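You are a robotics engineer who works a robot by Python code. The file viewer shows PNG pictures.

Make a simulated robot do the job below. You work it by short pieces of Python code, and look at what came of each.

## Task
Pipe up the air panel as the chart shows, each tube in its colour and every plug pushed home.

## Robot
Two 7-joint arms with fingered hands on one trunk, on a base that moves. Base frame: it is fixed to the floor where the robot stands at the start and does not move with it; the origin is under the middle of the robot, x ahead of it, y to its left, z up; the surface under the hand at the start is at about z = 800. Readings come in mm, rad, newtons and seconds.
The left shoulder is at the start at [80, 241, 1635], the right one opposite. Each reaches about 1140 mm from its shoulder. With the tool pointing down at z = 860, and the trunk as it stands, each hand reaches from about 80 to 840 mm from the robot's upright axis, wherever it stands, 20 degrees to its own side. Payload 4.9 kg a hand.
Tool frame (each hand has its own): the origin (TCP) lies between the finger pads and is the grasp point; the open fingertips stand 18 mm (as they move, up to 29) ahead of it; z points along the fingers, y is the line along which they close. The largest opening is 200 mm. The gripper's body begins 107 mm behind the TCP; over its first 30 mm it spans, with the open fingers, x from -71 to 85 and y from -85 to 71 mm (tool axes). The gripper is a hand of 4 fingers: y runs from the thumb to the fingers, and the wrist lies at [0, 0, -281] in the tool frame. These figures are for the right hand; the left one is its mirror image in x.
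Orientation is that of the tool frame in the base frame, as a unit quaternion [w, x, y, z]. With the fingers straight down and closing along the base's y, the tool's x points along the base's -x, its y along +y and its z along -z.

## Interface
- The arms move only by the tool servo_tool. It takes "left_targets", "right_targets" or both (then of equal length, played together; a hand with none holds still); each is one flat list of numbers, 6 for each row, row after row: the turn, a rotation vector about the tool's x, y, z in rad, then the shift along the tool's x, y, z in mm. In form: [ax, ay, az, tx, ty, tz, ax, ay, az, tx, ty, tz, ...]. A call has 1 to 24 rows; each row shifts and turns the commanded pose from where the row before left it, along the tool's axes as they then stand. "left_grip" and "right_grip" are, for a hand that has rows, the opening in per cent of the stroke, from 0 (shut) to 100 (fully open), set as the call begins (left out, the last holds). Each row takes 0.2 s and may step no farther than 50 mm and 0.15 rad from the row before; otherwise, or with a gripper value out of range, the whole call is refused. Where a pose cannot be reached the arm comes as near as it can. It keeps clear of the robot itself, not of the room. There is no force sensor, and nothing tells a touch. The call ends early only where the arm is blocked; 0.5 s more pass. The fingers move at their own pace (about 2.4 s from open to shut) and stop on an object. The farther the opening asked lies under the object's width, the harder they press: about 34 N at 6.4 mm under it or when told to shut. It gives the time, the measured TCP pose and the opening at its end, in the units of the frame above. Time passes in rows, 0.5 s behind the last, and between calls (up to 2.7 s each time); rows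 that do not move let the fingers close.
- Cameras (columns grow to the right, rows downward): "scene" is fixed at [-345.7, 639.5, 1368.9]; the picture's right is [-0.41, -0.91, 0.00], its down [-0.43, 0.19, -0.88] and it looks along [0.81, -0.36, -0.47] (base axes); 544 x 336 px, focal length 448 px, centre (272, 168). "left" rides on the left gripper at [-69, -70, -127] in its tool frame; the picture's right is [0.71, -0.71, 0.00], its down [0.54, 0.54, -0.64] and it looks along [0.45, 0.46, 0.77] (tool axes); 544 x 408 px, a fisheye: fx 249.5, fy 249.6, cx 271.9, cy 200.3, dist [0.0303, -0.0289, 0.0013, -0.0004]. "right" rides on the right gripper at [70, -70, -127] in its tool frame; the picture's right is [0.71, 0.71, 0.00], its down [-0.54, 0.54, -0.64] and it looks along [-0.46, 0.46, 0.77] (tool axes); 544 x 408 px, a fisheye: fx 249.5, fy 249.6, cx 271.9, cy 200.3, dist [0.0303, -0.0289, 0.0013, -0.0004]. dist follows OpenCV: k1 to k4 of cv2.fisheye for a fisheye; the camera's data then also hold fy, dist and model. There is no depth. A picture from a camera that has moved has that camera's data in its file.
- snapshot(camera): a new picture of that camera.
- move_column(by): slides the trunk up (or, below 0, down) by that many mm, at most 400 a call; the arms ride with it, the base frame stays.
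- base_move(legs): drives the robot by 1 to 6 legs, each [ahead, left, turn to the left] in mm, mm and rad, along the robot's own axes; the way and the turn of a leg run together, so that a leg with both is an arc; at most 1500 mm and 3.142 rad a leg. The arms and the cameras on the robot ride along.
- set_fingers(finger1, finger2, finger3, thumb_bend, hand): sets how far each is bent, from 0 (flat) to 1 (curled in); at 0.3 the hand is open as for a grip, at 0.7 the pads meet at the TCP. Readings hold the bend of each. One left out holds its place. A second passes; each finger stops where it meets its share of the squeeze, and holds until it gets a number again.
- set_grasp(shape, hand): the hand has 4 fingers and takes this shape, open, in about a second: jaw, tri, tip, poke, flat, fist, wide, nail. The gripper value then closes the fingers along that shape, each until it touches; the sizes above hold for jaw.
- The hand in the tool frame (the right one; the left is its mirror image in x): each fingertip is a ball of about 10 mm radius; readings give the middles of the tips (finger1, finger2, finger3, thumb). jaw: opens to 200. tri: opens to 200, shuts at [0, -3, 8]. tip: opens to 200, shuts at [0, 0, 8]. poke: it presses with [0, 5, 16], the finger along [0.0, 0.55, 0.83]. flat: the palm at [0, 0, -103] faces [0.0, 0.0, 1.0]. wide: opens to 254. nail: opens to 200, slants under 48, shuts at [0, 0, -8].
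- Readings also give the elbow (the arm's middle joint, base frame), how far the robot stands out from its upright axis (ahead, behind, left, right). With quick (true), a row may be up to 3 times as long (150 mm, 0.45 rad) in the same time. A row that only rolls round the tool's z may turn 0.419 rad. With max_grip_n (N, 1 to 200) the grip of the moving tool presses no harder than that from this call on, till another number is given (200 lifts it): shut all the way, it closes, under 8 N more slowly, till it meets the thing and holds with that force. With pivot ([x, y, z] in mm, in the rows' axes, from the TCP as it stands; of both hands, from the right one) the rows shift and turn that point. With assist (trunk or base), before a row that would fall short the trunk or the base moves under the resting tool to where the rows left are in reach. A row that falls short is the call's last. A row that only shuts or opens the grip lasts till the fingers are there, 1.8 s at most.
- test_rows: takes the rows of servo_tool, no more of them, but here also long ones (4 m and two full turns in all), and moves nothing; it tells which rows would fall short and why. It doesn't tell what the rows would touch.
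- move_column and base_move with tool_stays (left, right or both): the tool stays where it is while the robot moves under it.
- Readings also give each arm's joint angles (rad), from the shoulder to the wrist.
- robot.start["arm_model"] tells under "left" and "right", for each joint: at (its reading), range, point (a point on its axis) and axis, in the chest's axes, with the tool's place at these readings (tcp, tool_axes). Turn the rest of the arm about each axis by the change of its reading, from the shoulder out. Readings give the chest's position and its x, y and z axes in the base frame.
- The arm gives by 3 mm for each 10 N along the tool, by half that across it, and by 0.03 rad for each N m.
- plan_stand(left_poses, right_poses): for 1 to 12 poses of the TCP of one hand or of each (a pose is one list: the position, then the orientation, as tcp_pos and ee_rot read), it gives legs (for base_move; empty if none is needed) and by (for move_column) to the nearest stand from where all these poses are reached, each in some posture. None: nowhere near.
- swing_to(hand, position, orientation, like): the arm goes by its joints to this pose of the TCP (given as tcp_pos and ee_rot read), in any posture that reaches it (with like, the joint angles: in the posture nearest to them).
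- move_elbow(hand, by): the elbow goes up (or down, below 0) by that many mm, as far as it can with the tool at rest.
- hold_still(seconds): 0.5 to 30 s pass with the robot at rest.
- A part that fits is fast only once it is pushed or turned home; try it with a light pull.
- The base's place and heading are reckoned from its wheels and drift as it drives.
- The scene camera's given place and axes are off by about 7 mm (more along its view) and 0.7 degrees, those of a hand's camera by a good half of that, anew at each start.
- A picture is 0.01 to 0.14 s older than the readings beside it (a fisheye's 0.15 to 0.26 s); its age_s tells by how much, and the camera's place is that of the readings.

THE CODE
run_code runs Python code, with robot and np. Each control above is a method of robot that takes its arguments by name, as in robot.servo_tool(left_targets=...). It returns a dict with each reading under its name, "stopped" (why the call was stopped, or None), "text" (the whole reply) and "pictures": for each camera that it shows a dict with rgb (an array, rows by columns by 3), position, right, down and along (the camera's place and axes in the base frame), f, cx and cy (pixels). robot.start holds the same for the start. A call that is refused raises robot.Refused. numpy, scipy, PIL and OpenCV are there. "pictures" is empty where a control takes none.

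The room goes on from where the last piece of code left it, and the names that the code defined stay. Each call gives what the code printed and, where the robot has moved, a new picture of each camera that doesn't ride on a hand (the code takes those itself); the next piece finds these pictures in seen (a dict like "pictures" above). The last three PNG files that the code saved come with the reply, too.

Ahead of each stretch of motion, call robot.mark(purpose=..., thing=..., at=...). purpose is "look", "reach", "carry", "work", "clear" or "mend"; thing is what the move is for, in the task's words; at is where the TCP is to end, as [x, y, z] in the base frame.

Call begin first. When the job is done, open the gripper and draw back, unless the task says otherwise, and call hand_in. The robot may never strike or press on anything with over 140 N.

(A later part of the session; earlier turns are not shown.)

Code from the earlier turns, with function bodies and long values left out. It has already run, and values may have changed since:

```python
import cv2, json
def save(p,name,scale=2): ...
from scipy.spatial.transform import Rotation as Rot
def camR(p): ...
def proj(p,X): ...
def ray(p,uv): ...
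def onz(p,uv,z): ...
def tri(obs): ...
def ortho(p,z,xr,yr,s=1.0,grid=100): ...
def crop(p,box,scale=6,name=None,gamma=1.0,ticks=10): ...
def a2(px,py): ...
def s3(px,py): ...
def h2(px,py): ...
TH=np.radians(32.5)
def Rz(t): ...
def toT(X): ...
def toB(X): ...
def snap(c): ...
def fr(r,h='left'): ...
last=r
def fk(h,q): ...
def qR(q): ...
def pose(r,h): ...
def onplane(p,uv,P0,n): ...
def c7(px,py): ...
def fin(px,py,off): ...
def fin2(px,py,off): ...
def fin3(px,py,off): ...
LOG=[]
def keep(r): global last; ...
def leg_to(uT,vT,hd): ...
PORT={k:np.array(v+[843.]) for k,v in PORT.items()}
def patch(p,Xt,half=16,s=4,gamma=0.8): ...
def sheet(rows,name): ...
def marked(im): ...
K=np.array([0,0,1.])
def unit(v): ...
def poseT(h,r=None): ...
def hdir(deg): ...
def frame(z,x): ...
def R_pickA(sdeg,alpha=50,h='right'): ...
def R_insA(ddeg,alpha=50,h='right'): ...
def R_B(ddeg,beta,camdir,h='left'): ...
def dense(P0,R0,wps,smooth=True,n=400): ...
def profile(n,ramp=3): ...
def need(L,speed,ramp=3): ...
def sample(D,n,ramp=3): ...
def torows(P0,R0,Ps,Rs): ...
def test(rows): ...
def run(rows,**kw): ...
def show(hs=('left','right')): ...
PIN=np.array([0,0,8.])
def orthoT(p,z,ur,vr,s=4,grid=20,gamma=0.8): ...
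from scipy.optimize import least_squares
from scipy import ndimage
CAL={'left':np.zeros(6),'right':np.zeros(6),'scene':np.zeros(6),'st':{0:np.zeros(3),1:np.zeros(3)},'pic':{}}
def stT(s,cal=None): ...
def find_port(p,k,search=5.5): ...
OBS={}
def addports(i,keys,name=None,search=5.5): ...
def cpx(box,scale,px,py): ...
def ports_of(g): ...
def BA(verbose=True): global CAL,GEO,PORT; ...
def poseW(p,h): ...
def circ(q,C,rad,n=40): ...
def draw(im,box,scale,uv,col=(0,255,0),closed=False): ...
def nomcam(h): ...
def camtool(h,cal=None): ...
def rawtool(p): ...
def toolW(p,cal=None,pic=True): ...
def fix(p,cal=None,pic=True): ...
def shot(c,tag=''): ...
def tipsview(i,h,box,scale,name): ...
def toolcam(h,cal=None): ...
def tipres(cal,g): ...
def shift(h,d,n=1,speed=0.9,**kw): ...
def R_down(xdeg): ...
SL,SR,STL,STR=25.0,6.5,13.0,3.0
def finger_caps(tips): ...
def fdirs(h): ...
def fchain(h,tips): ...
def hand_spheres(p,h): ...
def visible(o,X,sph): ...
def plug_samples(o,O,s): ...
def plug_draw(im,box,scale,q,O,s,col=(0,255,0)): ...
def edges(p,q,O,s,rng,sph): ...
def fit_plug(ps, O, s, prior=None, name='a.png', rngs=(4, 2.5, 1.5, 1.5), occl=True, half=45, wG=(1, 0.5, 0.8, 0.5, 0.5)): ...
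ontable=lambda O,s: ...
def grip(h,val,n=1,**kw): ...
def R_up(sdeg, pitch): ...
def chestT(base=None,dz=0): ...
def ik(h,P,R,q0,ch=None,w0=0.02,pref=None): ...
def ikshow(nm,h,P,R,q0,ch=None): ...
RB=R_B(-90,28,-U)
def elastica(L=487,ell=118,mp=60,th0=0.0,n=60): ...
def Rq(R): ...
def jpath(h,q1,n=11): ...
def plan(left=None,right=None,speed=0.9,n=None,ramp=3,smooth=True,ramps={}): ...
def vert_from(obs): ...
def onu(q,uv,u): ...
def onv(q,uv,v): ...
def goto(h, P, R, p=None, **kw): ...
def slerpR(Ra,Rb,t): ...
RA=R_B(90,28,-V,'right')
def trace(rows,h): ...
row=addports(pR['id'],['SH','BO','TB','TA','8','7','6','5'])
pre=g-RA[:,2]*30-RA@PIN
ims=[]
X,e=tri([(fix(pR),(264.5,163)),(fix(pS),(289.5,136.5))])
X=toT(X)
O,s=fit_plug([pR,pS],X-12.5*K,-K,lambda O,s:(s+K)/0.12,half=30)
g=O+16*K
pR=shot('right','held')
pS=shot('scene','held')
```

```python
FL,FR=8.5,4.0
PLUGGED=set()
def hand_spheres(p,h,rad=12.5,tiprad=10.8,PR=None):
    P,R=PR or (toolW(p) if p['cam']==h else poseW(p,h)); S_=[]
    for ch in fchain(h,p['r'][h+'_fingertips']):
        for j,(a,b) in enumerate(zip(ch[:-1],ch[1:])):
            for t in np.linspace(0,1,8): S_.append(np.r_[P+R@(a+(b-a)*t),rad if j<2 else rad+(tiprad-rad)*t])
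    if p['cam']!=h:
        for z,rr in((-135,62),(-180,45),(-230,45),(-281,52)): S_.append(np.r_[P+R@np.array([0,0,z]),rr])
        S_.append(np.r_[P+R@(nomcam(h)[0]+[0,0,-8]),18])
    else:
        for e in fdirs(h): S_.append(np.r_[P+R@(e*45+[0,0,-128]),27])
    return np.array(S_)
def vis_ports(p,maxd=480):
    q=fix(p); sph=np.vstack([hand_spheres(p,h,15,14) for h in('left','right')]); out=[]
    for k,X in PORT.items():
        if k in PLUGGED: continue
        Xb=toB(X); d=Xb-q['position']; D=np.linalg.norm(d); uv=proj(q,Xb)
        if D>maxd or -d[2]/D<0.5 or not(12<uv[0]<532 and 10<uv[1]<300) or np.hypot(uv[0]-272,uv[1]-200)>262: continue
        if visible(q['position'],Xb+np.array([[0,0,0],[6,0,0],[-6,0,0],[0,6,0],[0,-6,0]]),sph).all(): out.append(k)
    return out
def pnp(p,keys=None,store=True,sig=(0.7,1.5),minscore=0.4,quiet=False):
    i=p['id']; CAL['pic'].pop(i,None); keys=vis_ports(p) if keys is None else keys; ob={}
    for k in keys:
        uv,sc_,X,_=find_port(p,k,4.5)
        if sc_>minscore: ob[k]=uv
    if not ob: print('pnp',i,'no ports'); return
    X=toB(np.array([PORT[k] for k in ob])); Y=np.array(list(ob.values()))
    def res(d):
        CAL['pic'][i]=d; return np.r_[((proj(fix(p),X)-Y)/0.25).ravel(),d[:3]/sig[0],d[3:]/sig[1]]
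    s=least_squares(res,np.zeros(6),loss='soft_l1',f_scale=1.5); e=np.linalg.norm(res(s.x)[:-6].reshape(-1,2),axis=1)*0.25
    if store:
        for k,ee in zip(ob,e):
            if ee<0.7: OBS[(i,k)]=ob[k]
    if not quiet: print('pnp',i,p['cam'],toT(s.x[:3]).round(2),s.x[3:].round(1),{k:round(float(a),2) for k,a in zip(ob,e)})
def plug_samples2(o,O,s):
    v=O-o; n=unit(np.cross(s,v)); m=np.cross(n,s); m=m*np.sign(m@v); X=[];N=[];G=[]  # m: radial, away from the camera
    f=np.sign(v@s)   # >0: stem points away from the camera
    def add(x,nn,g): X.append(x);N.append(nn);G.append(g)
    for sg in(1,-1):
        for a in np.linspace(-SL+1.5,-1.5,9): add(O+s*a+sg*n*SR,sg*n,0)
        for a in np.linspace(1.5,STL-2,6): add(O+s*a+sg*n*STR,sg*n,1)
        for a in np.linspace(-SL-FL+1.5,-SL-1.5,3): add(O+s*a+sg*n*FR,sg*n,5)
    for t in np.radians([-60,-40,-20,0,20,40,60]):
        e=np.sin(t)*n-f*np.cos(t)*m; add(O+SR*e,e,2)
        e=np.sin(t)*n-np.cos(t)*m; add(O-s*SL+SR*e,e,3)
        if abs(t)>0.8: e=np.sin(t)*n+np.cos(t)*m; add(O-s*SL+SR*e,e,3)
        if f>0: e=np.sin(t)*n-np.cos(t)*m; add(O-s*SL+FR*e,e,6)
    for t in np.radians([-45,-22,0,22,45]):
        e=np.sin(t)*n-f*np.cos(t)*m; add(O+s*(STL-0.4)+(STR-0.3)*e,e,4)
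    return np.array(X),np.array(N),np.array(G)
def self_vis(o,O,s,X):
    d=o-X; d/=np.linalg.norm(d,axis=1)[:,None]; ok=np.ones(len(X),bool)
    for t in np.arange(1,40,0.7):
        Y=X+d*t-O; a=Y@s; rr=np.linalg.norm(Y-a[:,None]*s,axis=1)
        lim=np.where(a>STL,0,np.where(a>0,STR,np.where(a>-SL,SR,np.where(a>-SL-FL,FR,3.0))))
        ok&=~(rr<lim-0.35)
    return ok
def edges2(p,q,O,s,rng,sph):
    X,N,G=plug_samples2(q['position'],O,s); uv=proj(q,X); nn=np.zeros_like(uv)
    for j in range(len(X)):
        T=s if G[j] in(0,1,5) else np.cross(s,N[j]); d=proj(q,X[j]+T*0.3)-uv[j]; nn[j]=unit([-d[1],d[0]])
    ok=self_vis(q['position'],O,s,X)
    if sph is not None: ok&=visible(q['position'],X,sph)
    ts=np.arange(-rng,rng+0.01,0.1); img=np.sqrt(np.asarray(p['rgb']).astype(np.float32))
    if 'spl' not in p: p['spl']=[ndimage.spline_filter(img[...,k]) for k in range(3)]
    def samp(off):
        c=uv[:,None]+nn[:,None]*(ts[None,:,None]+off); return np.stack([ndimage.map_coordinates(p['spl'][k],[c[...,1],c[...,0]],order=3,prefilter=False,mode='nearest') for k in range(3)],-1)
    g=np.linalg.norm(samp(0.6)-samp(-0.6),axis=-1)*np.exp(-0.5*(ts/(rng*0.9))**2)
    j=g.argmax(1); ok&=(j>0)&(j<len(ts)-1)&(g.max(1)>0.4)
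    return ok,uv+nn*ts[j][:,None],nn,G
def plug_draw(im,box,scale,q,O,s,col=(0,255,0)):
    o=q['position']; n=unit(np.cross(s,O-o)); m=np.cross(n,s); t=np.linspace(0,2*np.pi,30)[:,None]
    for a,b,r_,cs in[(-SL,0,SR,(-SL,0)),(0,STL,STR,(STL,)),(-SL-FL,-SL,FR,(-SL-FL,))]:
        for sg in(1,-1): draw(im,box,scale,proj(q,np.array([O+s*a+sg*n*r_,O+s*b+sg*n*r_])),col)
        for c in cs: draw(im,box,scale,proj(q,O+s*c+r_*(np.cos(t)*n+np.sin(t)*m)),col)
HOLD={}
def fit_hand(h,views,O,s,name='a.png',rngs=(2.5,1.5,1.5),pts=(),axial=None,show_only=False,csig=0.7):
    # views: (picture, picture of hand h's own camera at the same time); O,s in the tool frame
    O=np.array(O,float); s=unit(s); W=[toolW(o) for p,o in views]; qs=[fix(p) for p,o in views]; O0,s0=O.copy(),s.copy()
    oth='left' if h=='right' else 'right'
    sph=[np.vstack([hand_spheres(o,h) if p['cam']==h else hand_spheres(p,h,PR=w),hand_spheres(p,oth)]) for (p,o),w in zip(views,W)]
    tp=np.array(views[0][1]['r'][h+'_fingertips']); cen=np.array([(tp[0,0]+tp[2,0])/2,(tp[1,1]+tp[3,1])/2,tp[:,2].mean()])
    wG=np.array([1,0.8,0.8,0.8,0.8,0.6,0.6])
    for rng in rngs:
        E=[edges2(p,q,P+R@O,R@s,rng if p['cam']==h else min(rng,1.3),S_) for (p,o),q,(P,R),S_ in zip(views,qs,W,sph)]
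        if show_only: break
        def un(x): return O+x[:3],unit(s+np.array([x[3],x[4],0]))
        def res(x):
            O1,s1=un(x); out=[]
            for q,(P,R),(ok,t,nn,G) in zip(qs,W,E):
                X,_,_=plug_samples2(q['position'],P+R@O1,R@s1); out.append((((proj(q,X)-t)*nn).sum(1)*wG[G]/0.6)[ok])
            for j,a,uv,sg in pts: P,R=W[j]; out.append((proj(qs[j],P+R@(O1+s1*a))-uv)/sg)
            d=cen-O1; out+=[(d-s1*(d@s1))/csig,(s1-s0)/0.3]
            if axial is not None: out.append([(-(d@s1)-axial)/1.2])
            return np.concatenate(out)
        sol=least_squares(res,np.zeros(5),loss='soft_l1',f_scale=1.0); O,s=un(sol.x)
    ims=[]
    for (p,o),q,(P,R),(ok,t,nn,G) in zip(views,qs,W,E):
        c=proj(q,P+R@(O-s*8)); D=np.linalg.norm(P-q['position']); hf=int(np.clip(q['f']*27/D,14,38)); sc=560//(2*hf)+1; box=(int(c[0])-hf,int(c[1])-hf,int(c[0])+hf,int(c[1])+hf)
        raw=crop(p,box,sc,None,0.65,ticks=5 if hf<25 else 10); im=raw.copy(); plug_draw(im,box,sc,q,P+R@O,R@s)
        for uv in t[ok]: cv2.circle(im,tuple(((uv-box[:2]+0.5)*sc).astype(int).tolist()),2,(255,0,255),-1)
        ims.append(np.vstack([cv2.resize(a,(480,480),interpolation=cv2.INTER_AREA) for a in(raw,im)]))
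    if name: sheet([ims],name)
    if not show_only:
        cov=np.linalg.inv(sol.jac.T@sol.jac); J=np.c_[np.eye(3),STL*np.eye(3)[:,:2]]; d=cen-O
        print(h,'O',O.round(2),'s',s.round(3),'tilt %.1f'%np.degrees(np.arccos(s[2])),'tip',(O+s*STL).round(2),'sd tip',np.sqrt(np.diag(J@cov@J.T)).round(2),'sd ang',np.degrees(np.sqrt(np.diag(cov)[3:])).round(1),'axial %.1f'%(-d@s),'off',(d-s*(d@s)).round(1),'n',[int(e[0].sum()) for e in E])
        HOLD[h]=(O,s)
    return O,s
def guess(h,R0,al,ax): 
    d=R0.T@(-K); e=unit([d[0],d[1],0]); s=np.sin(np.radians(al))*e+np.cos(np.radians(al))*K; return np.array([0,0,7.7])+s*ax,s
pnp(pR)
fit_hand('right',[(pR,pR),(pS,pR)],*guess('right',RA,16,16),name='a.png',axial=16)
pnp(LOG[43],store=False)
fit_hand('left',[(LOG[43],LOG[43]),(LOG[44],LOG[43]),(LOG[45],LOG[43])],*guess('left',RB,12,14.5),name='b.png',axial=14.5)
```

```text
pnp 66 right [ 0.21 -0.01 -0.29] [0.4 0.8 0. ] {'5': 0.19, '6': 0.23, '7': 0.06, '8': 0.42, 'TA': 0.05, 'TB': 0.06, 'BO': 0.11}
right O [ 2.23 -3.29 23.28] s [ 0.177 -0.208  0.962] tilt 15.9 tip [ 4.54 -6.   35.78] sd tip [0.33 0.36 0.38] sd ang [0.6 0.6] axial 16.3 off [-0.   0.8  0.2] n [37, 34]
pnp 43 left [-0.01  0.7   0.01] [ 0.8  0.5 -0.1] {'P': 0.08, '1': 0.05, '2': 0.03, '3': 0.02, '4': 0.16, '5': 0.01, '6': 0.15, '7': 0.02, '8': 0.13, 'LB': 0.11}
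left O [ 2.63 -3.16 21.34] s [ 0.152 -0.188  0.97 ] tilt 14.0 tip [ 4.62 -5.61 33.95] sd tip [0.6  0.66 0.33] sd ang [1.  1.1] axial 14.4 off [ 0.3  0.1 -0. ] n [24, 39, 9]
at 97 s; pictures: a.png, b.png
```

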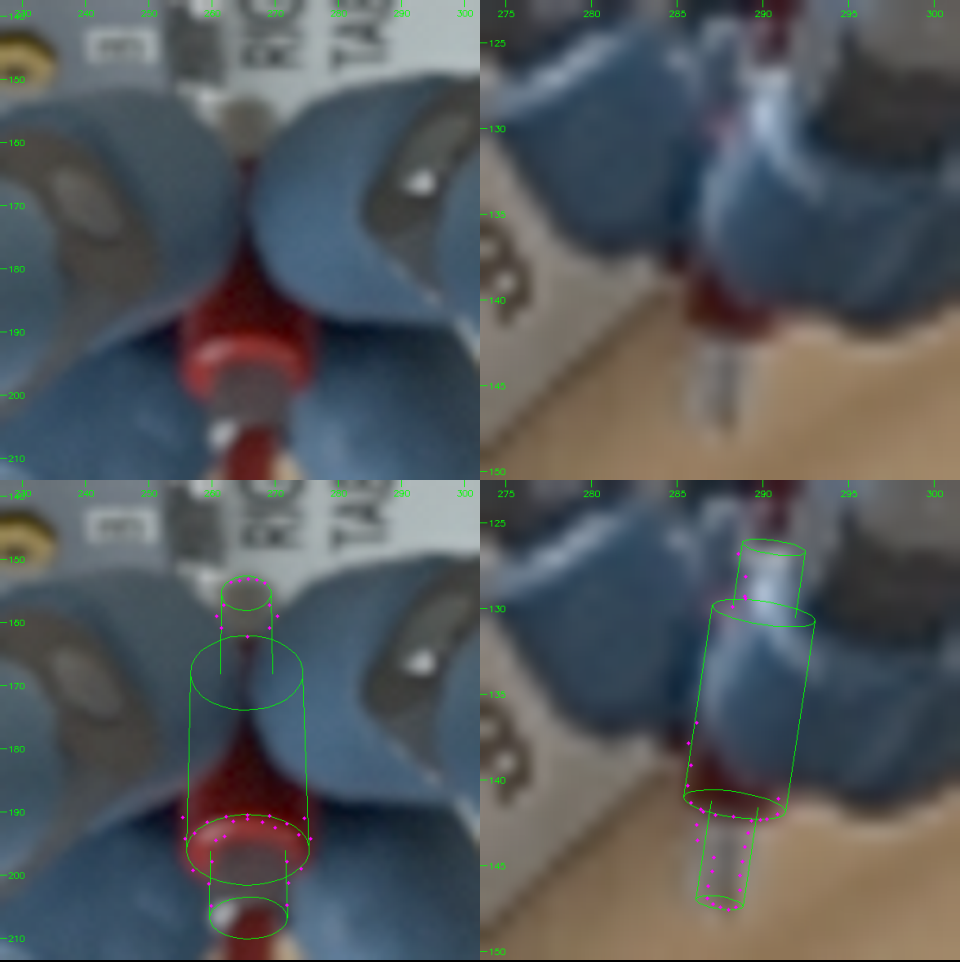

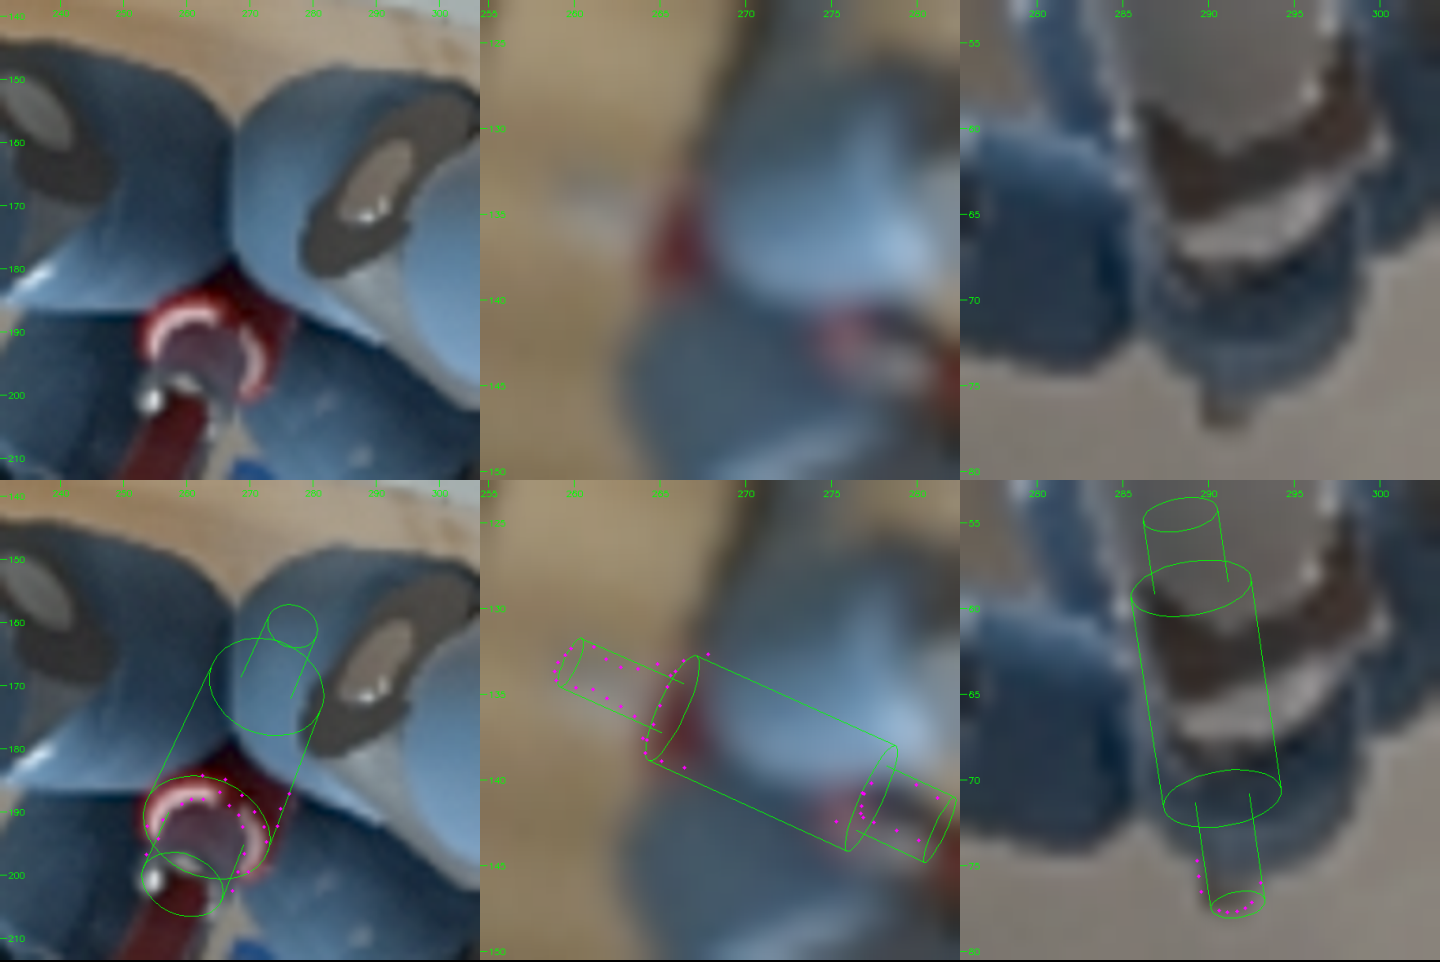

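```python
def upright(h,Rref):
    O,s=HOLD[h]; a=Rref@s; ax=np.cross(a,-K); n=np.linalg.norm(ax)
    return Rot.from_rotvec(ax/n*np.arcsin(n)).as_matrix()@Rref if n>1e-9 else Rref
def over(h,k,up,Rref):
    R=upright(h,Rref); O,s=HOLD[h]; return PORT[k]+K*up-R@(O+s*STL),R
def body(h,P,R,r_=18):
    S_=[]
    for ch in fchain(h,[e*r_+K*8 for e in fdirs(h)]):
        for a,b in zip(ch[:-1],ch[1:]):
            for t in(0,.5,1): S_.append(np.r_[P+R@(a+(b-a)*t),13])
    for z,rr in((-130,72),(-180,48),(-230,48),(-281,55)): S_.append(np.r_[P+R@np.array([0,0,z]),rr])
    S_.append(np.r_[P+R@(nomcam(h)[0]+[0,0,-10]),25]); return np.array(S_)
def gap(a,b): return (np.linalg.norm(a[:,None,:3]-b[None,:,:3],axis=2)-a[:,None,3]-b[None,:,3]).min()
def check(rows,rl=18,rr=18):
    n=len(next(iter(rows.values()))); T={h:trace(rows,h) if h in rows else [poseT(h)]*n for h in('left','right')}
    print('dist',[int(np.linalg.norm(a[0]-b[0])) for a,b in zip(T['left'],T['right'])][::2],'gap',[int(gap(body('left',*a,rl),body('right',*b,rr))) for a,b in zip(T['left'],T['right'])][::2])
PA,RAi=over('right','P',18,RA); PB,RBi=over('left','AS',30,RB)
rows=plan(left=[(np.array([545,270,1120.]),slerpR(RB,RBi,0.5)),(PB,RBi)],right=[(np.array([440,60,975.]),slerpR(RA,RAi,0.6)),(PA+[0,-25,35],RAi),(PA,RAi)],speed=0.8)
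check(rows); test(rows)
```

```text
dist [377, 353, 322, 291, 261, 233, 212, 200, 197] gap [181, 173, 157, 136, 117, 105, 93, 83, 77]
17 rows; every row is in reach
left fingertips at the last pose, as now bent (base frame): [[295.0, 569.0, 903.0], [311.0, 579.0, 903.0], [302.0, 595.0, 898.0], [286.0, 584.0, 899.0]]
right fingertips at the last pose, as now bent (base frame): [[193.0, 404.0, 889.0], [183.0, 419.0, 895.0], [200.0, 429.0, 895.0], [209.0, 413.0, 889.0]]
at 97 s; pictures: scene
```

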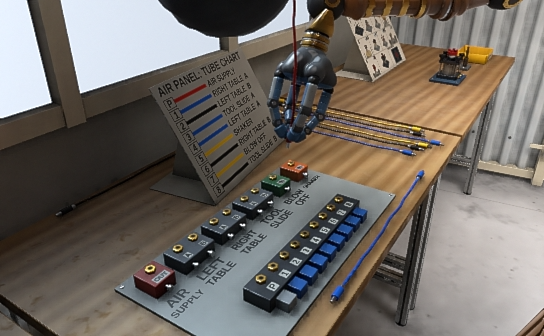

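```python
robot.mark(purpose="carry",thing="red tube to P and AIR SUPPLY",at=toB(PA).round().tolist())
r=run(rows); show()
def shots(tag,sv=True):
    out=[]
    for c in ['left','right','scene']:
        p=shot(c,tag); out.append(p)
        if sv: save(p,c+'.png')
    return out
pL,pR,pS=shots('hover red')
```

```text
left [564.7 331.5 907.6] z [ 0.027 -0.249 -0.968] x [ 0.713  0.684 -0.156] q [1.239, 0.721, -1.637, 1.354, 0.983, -1.286, -0.621] elb [ 160.  461. 1296.] [0.7, 0.69, 0.69, 0.68] [[-12.3, -0.9, 6.5], [-0.1, 12.8, 7.6], [14.3, -0.6, 7.6], [-0.1, -13.6, 7.1]]
right [389.4 245.1 899.3] z [-0.019  0.271 -0.962] x [-0.714 -0.677 -0.177] q [-0.087, 0.581, -1.375, 1.272, 0.661, -1.161, -1.033] elb [ 278. -224. 1266.] [0.69, 0.68, 0.69, 0.68] [[12.0, 0.2, 7.9], [-0.5, 14.1, 8.1], [-14.6, -0.9, 6.9], [0.1, -12.3, 6.6]]
t 101.0 base [-49.8 -48.4] 0.0108 chest z 1633.5
at 102 s; pictures: scene, left.png, right.png, scene.png
```

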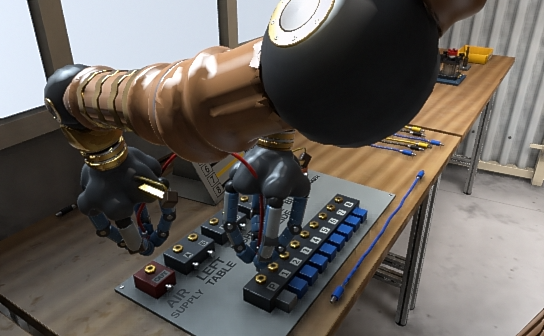

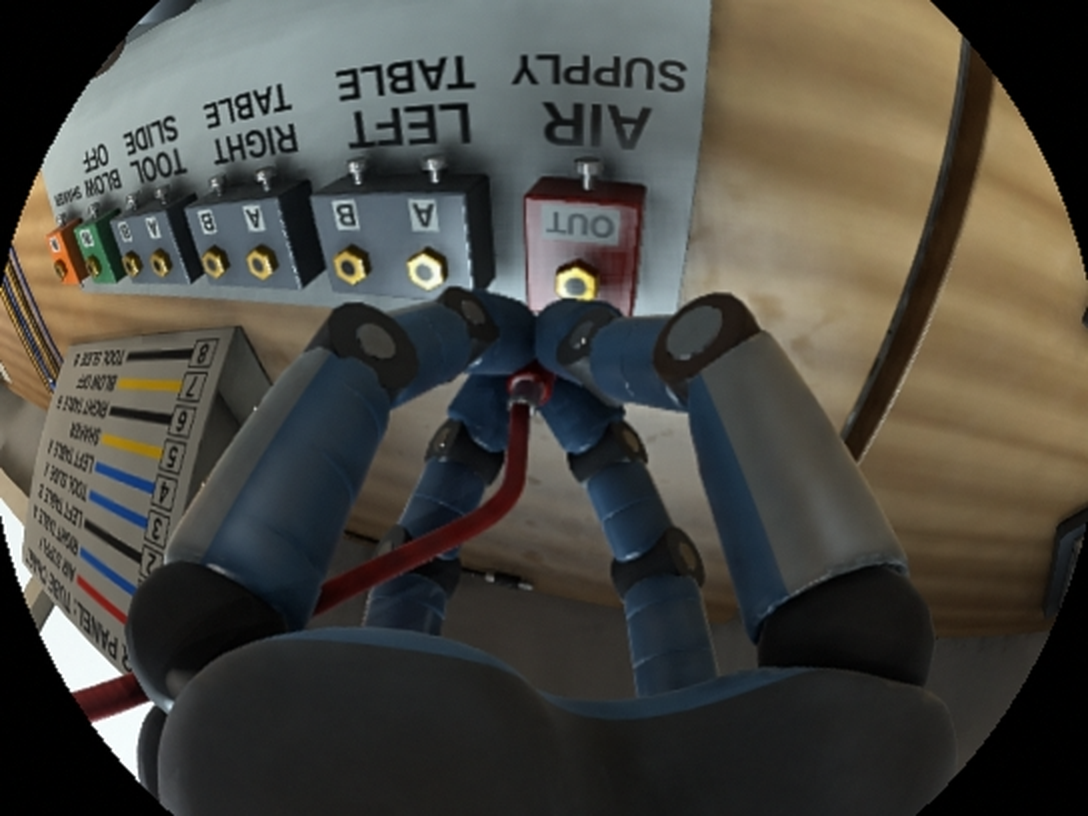

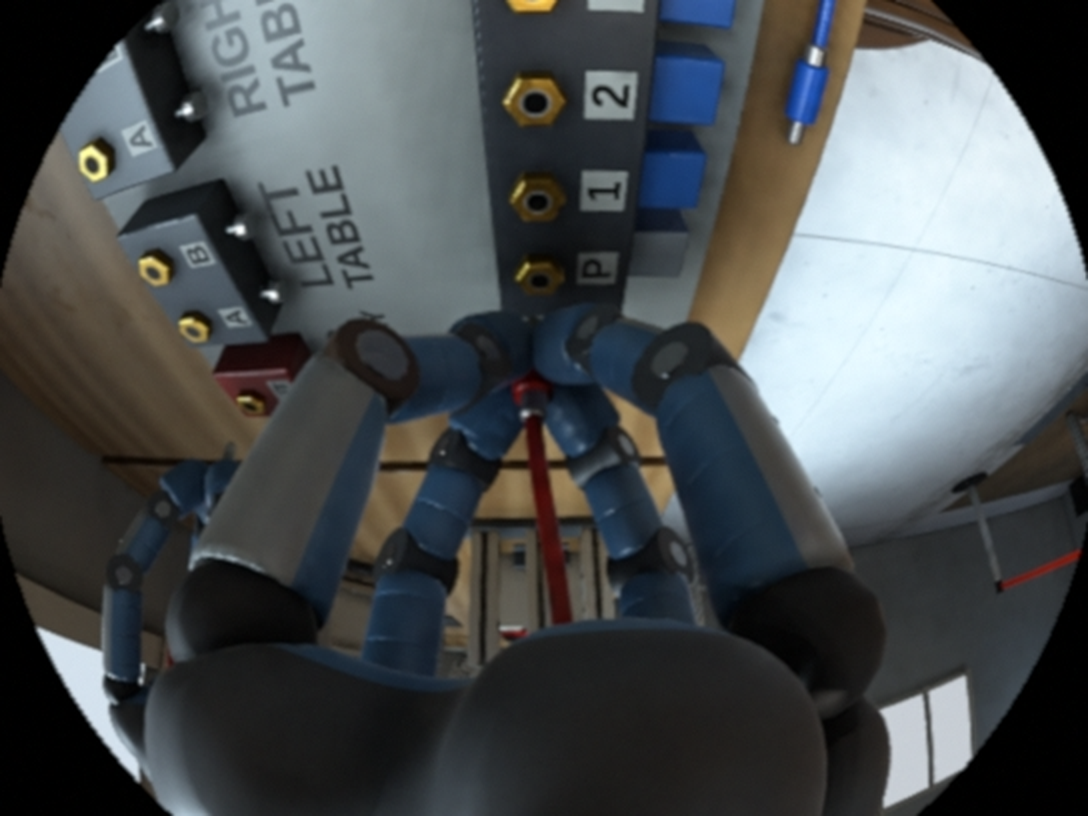

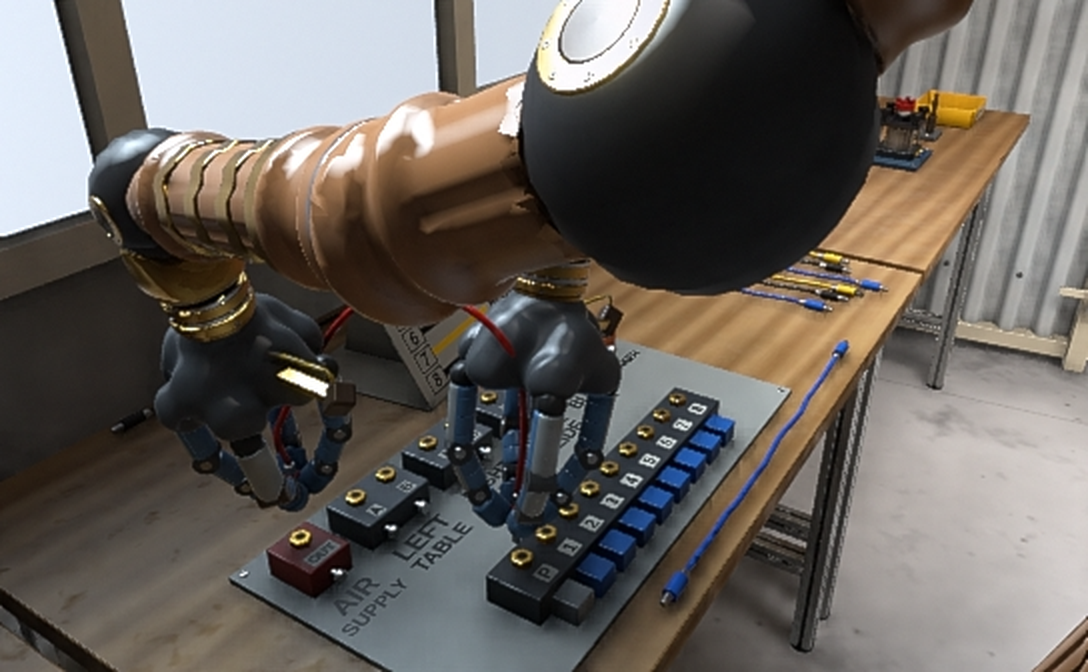

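```python
pnp(pL); pnp(pR)
fit_hand('right',[(pR,pR),(pS,pR)],*HOLD['right'],name='a.png',axial=16.3)
fit_hand('left',[(pL,pL),(pR,pL),(pS,pL)],*HOLD['left'],name='b.png',axial=14.4)
def where(h,p,k):
    P,R=toolW(p); O,s=HOLD[h]; tip=toT(P+R@(O+s*STL)); d=toT(R@s)
    print(h,k,'tip-port',(tip-PORT[k]).round(2),'lean deg (u,v)',np.degrees(d[:2]).round(1)); return tip-PORT[k]
where('right',pR,'P'); where('left',pL,'AS')
```

```text
pnp 68 left [ 0.01 -0.15  0.41] [-0.5 -0.3  0.1] {'LB': 0.06, 'RA': 0.05, 'RB': 0.17}
pnp 69 right [ 1.07 -1.57 -0.52] [ 0.2  1.1 -1.3] {'P': 0.23, '1': 0.14, '2': 0.1, 'LA': 0.13, 'LB': 0.03, 'RA': 0.37}
right O [ 0.13 -1.81 23.81] s [ 0.086 -0.159  0.984] tilt 10.4 tip [ 1.25 -3.87 36.6 ] sd tip [0.32 0.36 0.32] sd ang [0.6 0.6] axial 16.7 off [0.  0.1 0. ] n [34, 27]
left O [ 2.75 -1.64 22.11] s [ 0.115 -0.161  0.98 ] tilt 11.4 tip [ 4.25 -3.73 34.86] sd tip [0.95 0.35 0.3 ] sd ang [1.3 0.8] axial 15.0 off [-0.  -1.2 -0.2] n [22, 25, 15]
right P tip-port [ 4.06  4.22 17.23] lean deg (u,v) [1.7 5.8]
left AS tip-port [ 1.53 -4.03 27.44] lean deg (u,v) [-0.3 -3.1]
at 102 s; pictures: a.png, b.png
```

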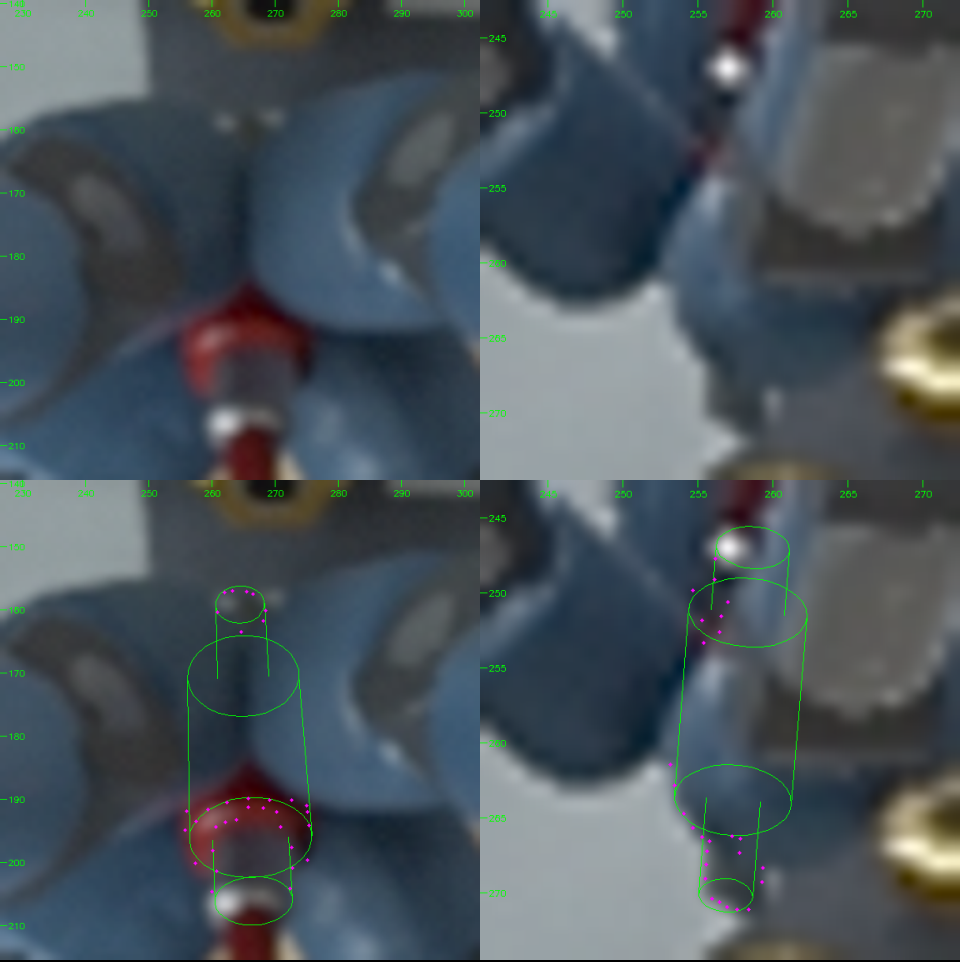

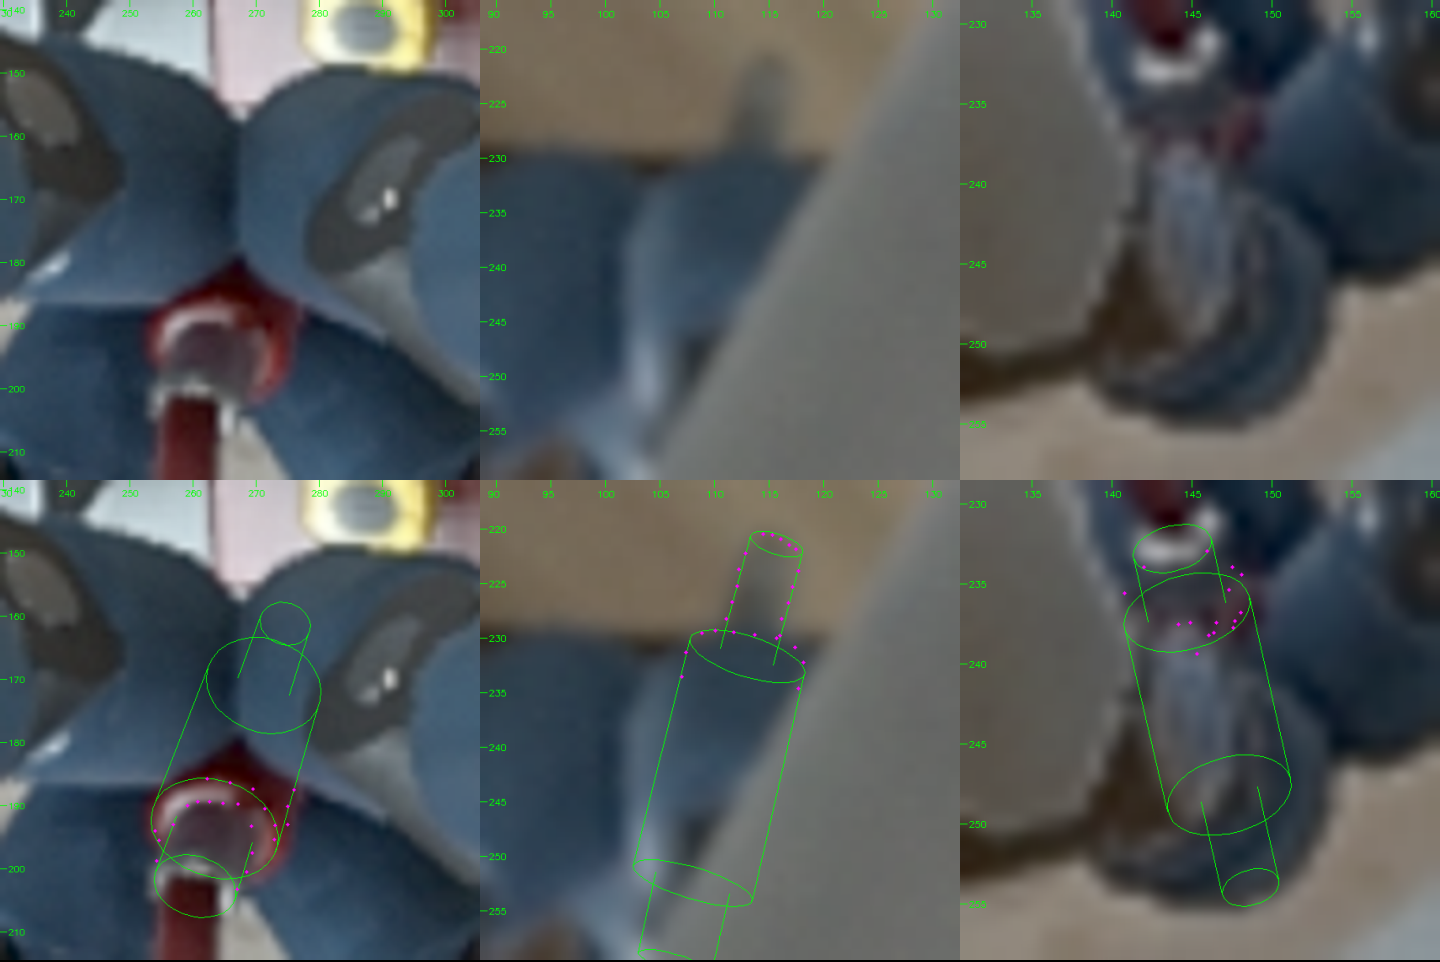

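```python
BA()
def align(h,p,k,up,dxy=(0,0)):
    Pw,Rw=toolW(p); P0,R0=toT(Pw),Rz(-TH)@Rw; P,R=over(h,k,up,R0); P=P+np.r_[dxy,0]
    return P0,R0,P,R
def rows_for(goals,n=2,speed=0.3):
    D={h:dense(g[0],g[1],[(g[2],g[3])]) for h,g in goals.items()}; n=max([n]+[need(d[2][-1],speed,1.5) for d in D.values()])
    return {h:torows(goals[h][0],goals[h][1],*sample(d,n,1.5)) for h,d in D.items()}
pnp(pL); pnp(pR)
robot.mark(purpose="work",thing="red plug into port P",at=toB(over('right','P',-13,RAi)[0]).round().tolist())
r=run(rows_for({'right':align('right',pR,'P',6),'left':align('left',pL,'AS',14)},n=3)); show()
pL,pR,pS=shots('hover red 2',False); pnp(pL); pnp(pR)
fit_hand('right',[(pR,pR),(pS,pR)],*HOLD['right'],name='a.png',axial=16.5)
fit_hand('left',[(pL,pL),(pR,pL)],*HOLD['left'],name='b.png',axial=14.7)
where('right',pR,'P'); where('left',pL,'AS')
```

```text
left [ 3.4  0.4  3.  -1.7 -0.2  2.3] sd [0.4 0.4 0.4 1.2 1.1 1. ]
right [ 3.9 -1.4 -5.6 -1.5 -0.6  0.8] sd [0.4 0.4 0.4 1.3 1.1 1.2]
scene [ 3.5 -0.3 -0.1  0.3  1.9  3.5] sd [1.4 1.7 1.2 1.8 1.5 1.5]
stands {0: array([ 1.5, -1.4, -2.7]), 1: array([0., 0., 0.])}
geo [ 3.87417e+02  2.45713e+02  4.00000e-03  3.79380e+01  1.76731e+02
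  8.45544e+02  8.07953e+02 -8.51090e+01 -1.58040e+01  2.59610e+01
  8.87940e+01  1.30708e+02  1.93761e+02  2.35727e+02  3.09535e+02
  3.94272e+02] sd [0.3  0.3  0.   0.04 0.18 0.37 1.01]
rms {0: 0.12, 3: 0.08, 4: 0.09, 5: 0.18, 6: 0.1, 7: 0.22, 8: 0.14, 9: 0.44, 11: 0.68, 34: 0.12, 43: 0.09, 44: 0.07, 58: 0.1, 66: 0.11, 68: 0.08, 69: 0.1}
pnp 68 left [0.16 0.08 0.1 ] [-0.1 -0.1  0.1] {'LB': 0.03, 'RA': 0.05, 'RB': 0.07}
pnp 69 right [ 0.67 -0.81 -0.13] [-0.1  0.7 -1.2] {'P': 0.23, '1': 0.19, '2': 0.36, 'LA': 0.07, 'LB': 0.15, 'RA': 0.24}
left [562.4 334.4 895.8] z [ 0.034 -0.195 -0.98 ] x [ 0.716  0.689 -0.112] q [1.237, 0.716, -1.662, 1.358, 0.92, -1.271, -0.588] elb [ 159.  456. 1294.] [0.7, 0.69, 0.69, 0.68] [[-12.4, 0.1, 7.2], [-0.1, 12.8, 7.6], [14.3, -0.6, 7.6], [-0.1, -13.6, 7.1]]
right [386.6 244.  888.1] z [-0.045  0.17  -0.984] x [-0.721 -0.688 -0.085] q [-0.201, 0.634, -1.342, 1.166, 0.71, -1.216, -1.005] elb [ 288. -189. 1281.] [0.69, 0.68, 0.69, 0.68] [[12.0, 0.2, 7.9], [-0.5, 14.1, 8.1], [-14.6, -0.9, 6.9], [0.5, -12.2, 6.3]]
t 103.7 base [-49.8 -48.4] 0.0108 chest z 1633.5
pnp 71 left [ 0.06 -0.21  0.25] [-0.2 -0.1  0. ] {'LB': 0.04, 'RA': 0.05, 'RB': 0.05}
pnp 72 right [ 0.1  -0.89 -0.43] [ 0.4 -0.   0.4] {'1': 0.23, '2': 0.2, 'LA': 0.12, 'LB': 0.08, 'RA': 0.15}
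right O [-0.95 -2.03 24.5 ] s [ 0.048 -0.167  0.985] tilt 10.0 tip [-0.33 -4.21 37.3 ] sd tip [0.37 0.42 0.39] sd ang [0.7 0.7] axial 17.5 off [ 0.5  0.1 -0. ] n [31, 21]
left O [ 3.   -1.35 22.26] s [ 0.102 -0.166  0.981] tilt 11.2 tip [ 4.33 -3.51 35.01] sd tip [1.03 0.38 0.41] sd ang [1.4 0.9] axial 15.0 off [-0.5 -1.5 -0.2] n [27, 20]
right P tip-port [1.49 1.12 4.97] lean deg (u,v) [2.2 1. ]
left AS tip-port [ 0.61 -0.23 14.99] lean deg (u,v) [-0.6 -0.3]
at 104 s; pictures: scene, a.png, b.png
```

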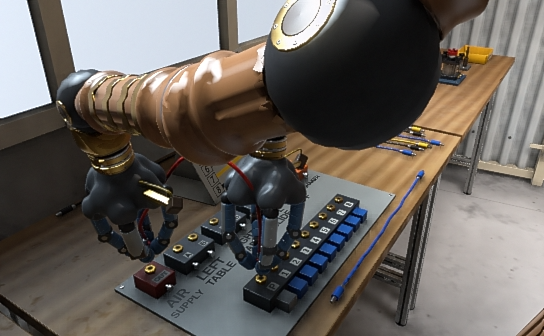

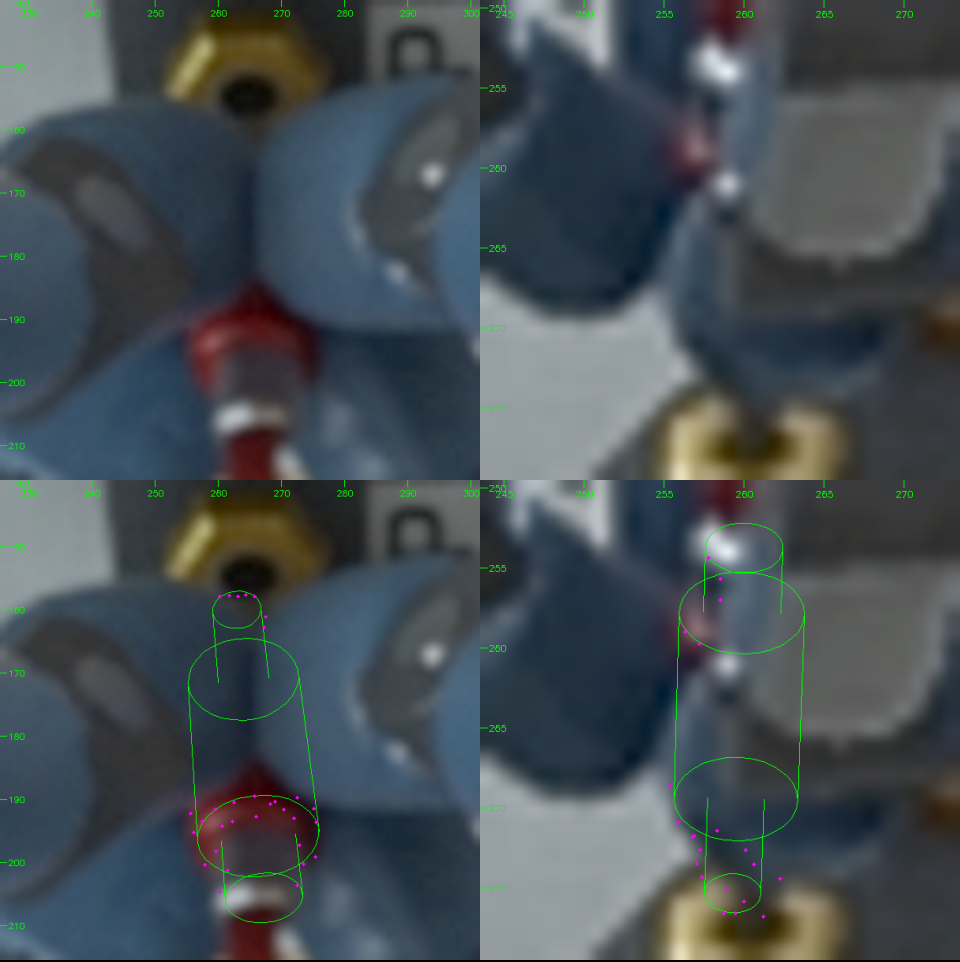

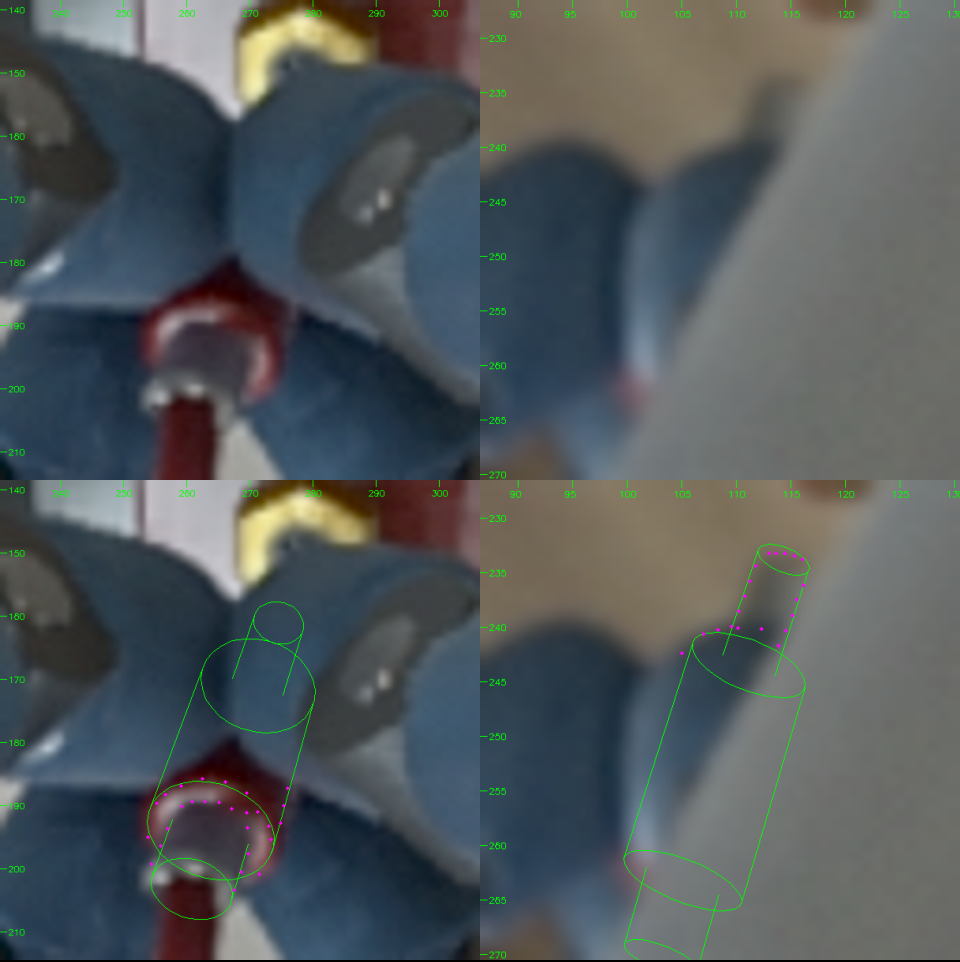

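```python
HOLD['right']=(np.array([0.13,-1.81,23.81]),unit([0.086,-0.159,0.984]))
d=where('right',pR,'P')
r=shift('right',[-d[0],-d[1],-1.0]); r=shift('right',[0,0,-(d[2]+4-1)],n=3); show(['right'])
pR=shot('right','in P'); pS=shot('scene','in P'); pnp(pR); where('right',pR,'P')
fit_hand('right',[(pR,pR),(pS,pR)],*HOLD['right'],name='a.png',show_only=True)
```

```text
right P tip-port [0.16 0.15 5.58] lean deg (u,v) [ 0.3 -0.2]
right [387.6 242.9 880.2] z [-0.042  0.174 -0.984] x [-0.719 -0.689 -0.091] q [-0.204, 0.627, -1.342, 1.15, 0.707, -1.197, -1.014] elb [ 286. -188. 1279.] [0.69, 0.68, 0.69, 0.68] [[12.0, 0.2, 7.9], [-0.5, 14.1, 8.1], [-14.6, -0.9, 6.9], [0.5, -12.2, 6.3]]
t 108.0 base [-49.8 -48.3] 0.0108 chest z 1633.5
pnp 74 right [ 0.1  -1.02 -0.24] [-0.3  0.1 -0.8] {'1': 0.48, '2': 0.4, 'LA': 0.05, 'LB': 0.1, 'RA': 0.29}
right P tip-port [ 0.43 -1.05 -2.29] lean deg (u,v) [ 0.4 -0.1]
at 108 s; pictures: scene, a.png
```

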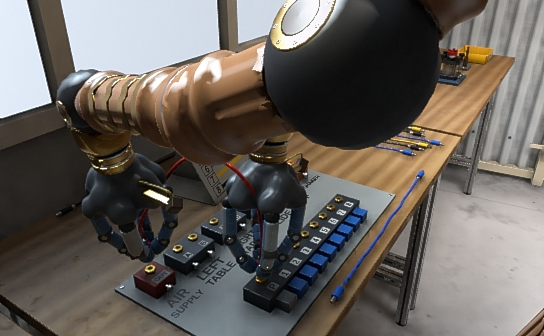

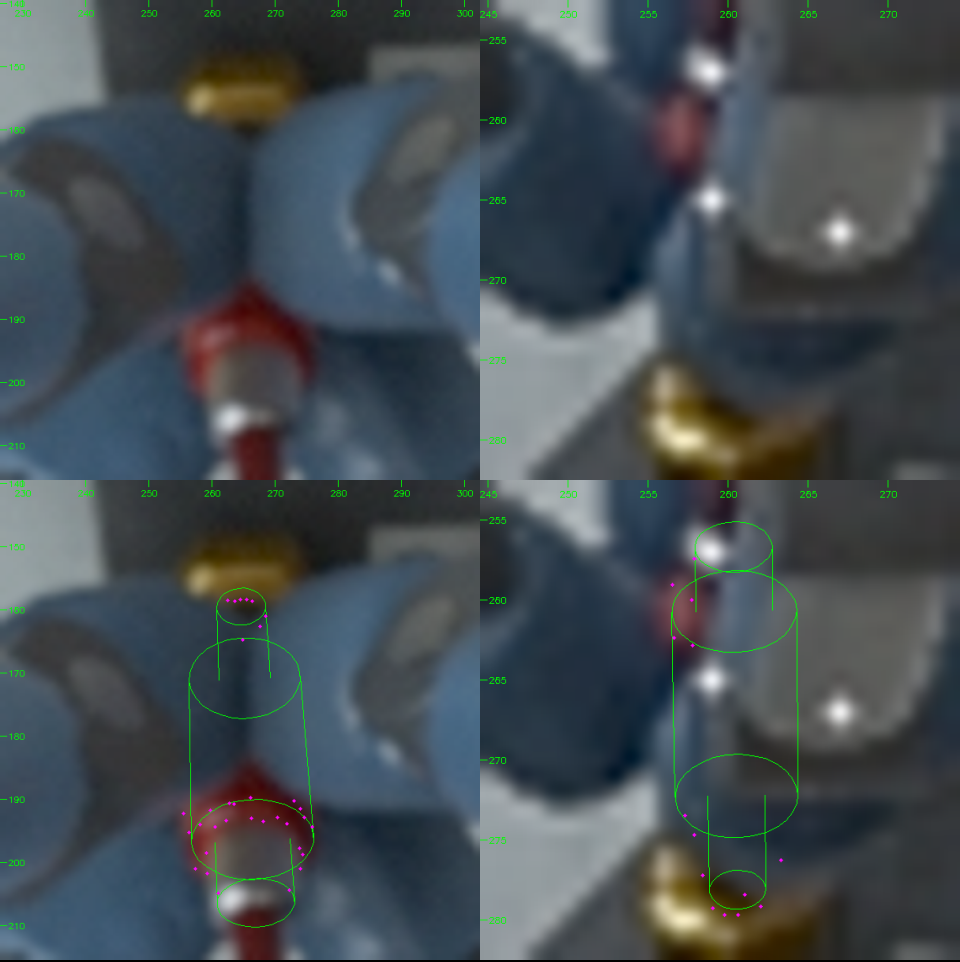

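```python
def status(h,k,name='a.png',others=('scene',)):
    p=shot(h,'push '+k); vs=[(p,p)]+[(shot(c,'push '+k),p) for c in others]; pnp(p,quiet=True,store=False); d=where(h,p,k)
    fit_hand(h,vs,*HOLD[h],name=name,show_only=True); print(last[h+'_fingertips'],last[h+'_gripper_width']); return d
r=shift('right',[0,0,-5],n=2); show(['right']); status('right','P')
```

```text
right [387.1 241.5 876.1] z [-0.042  0.174 -0.984] x [-0.719 -0.689 -0.091] q [-0.211, 0.625, -1.339, 1.134, 0.707, -1.185, -1.018] elb [ 285. -189. 1279.] [0.7, 0.69, 0.69, 0.68] [[11.8, -0.2, 6.9], [-0.5, 14.1, 8.1], [-14.0, 0.7, 7.0], [0.5, -12.2, 6.3]]
t 111.5 base [-49.8 -48.4] 0.0108 chest z 1633.6
right P tip-port [ 0.33 -1.33 -5.42] lean deg (u,v) [ 0.4 -0.1]
[[11.8, -0.2, 6.9], [-0.5, 14.1, 8.1], [-14.0, 0.7, 7.0], [0.5, -12.2, 6.3]] 9.5
at 112 s; pictures: scene, a.png
```

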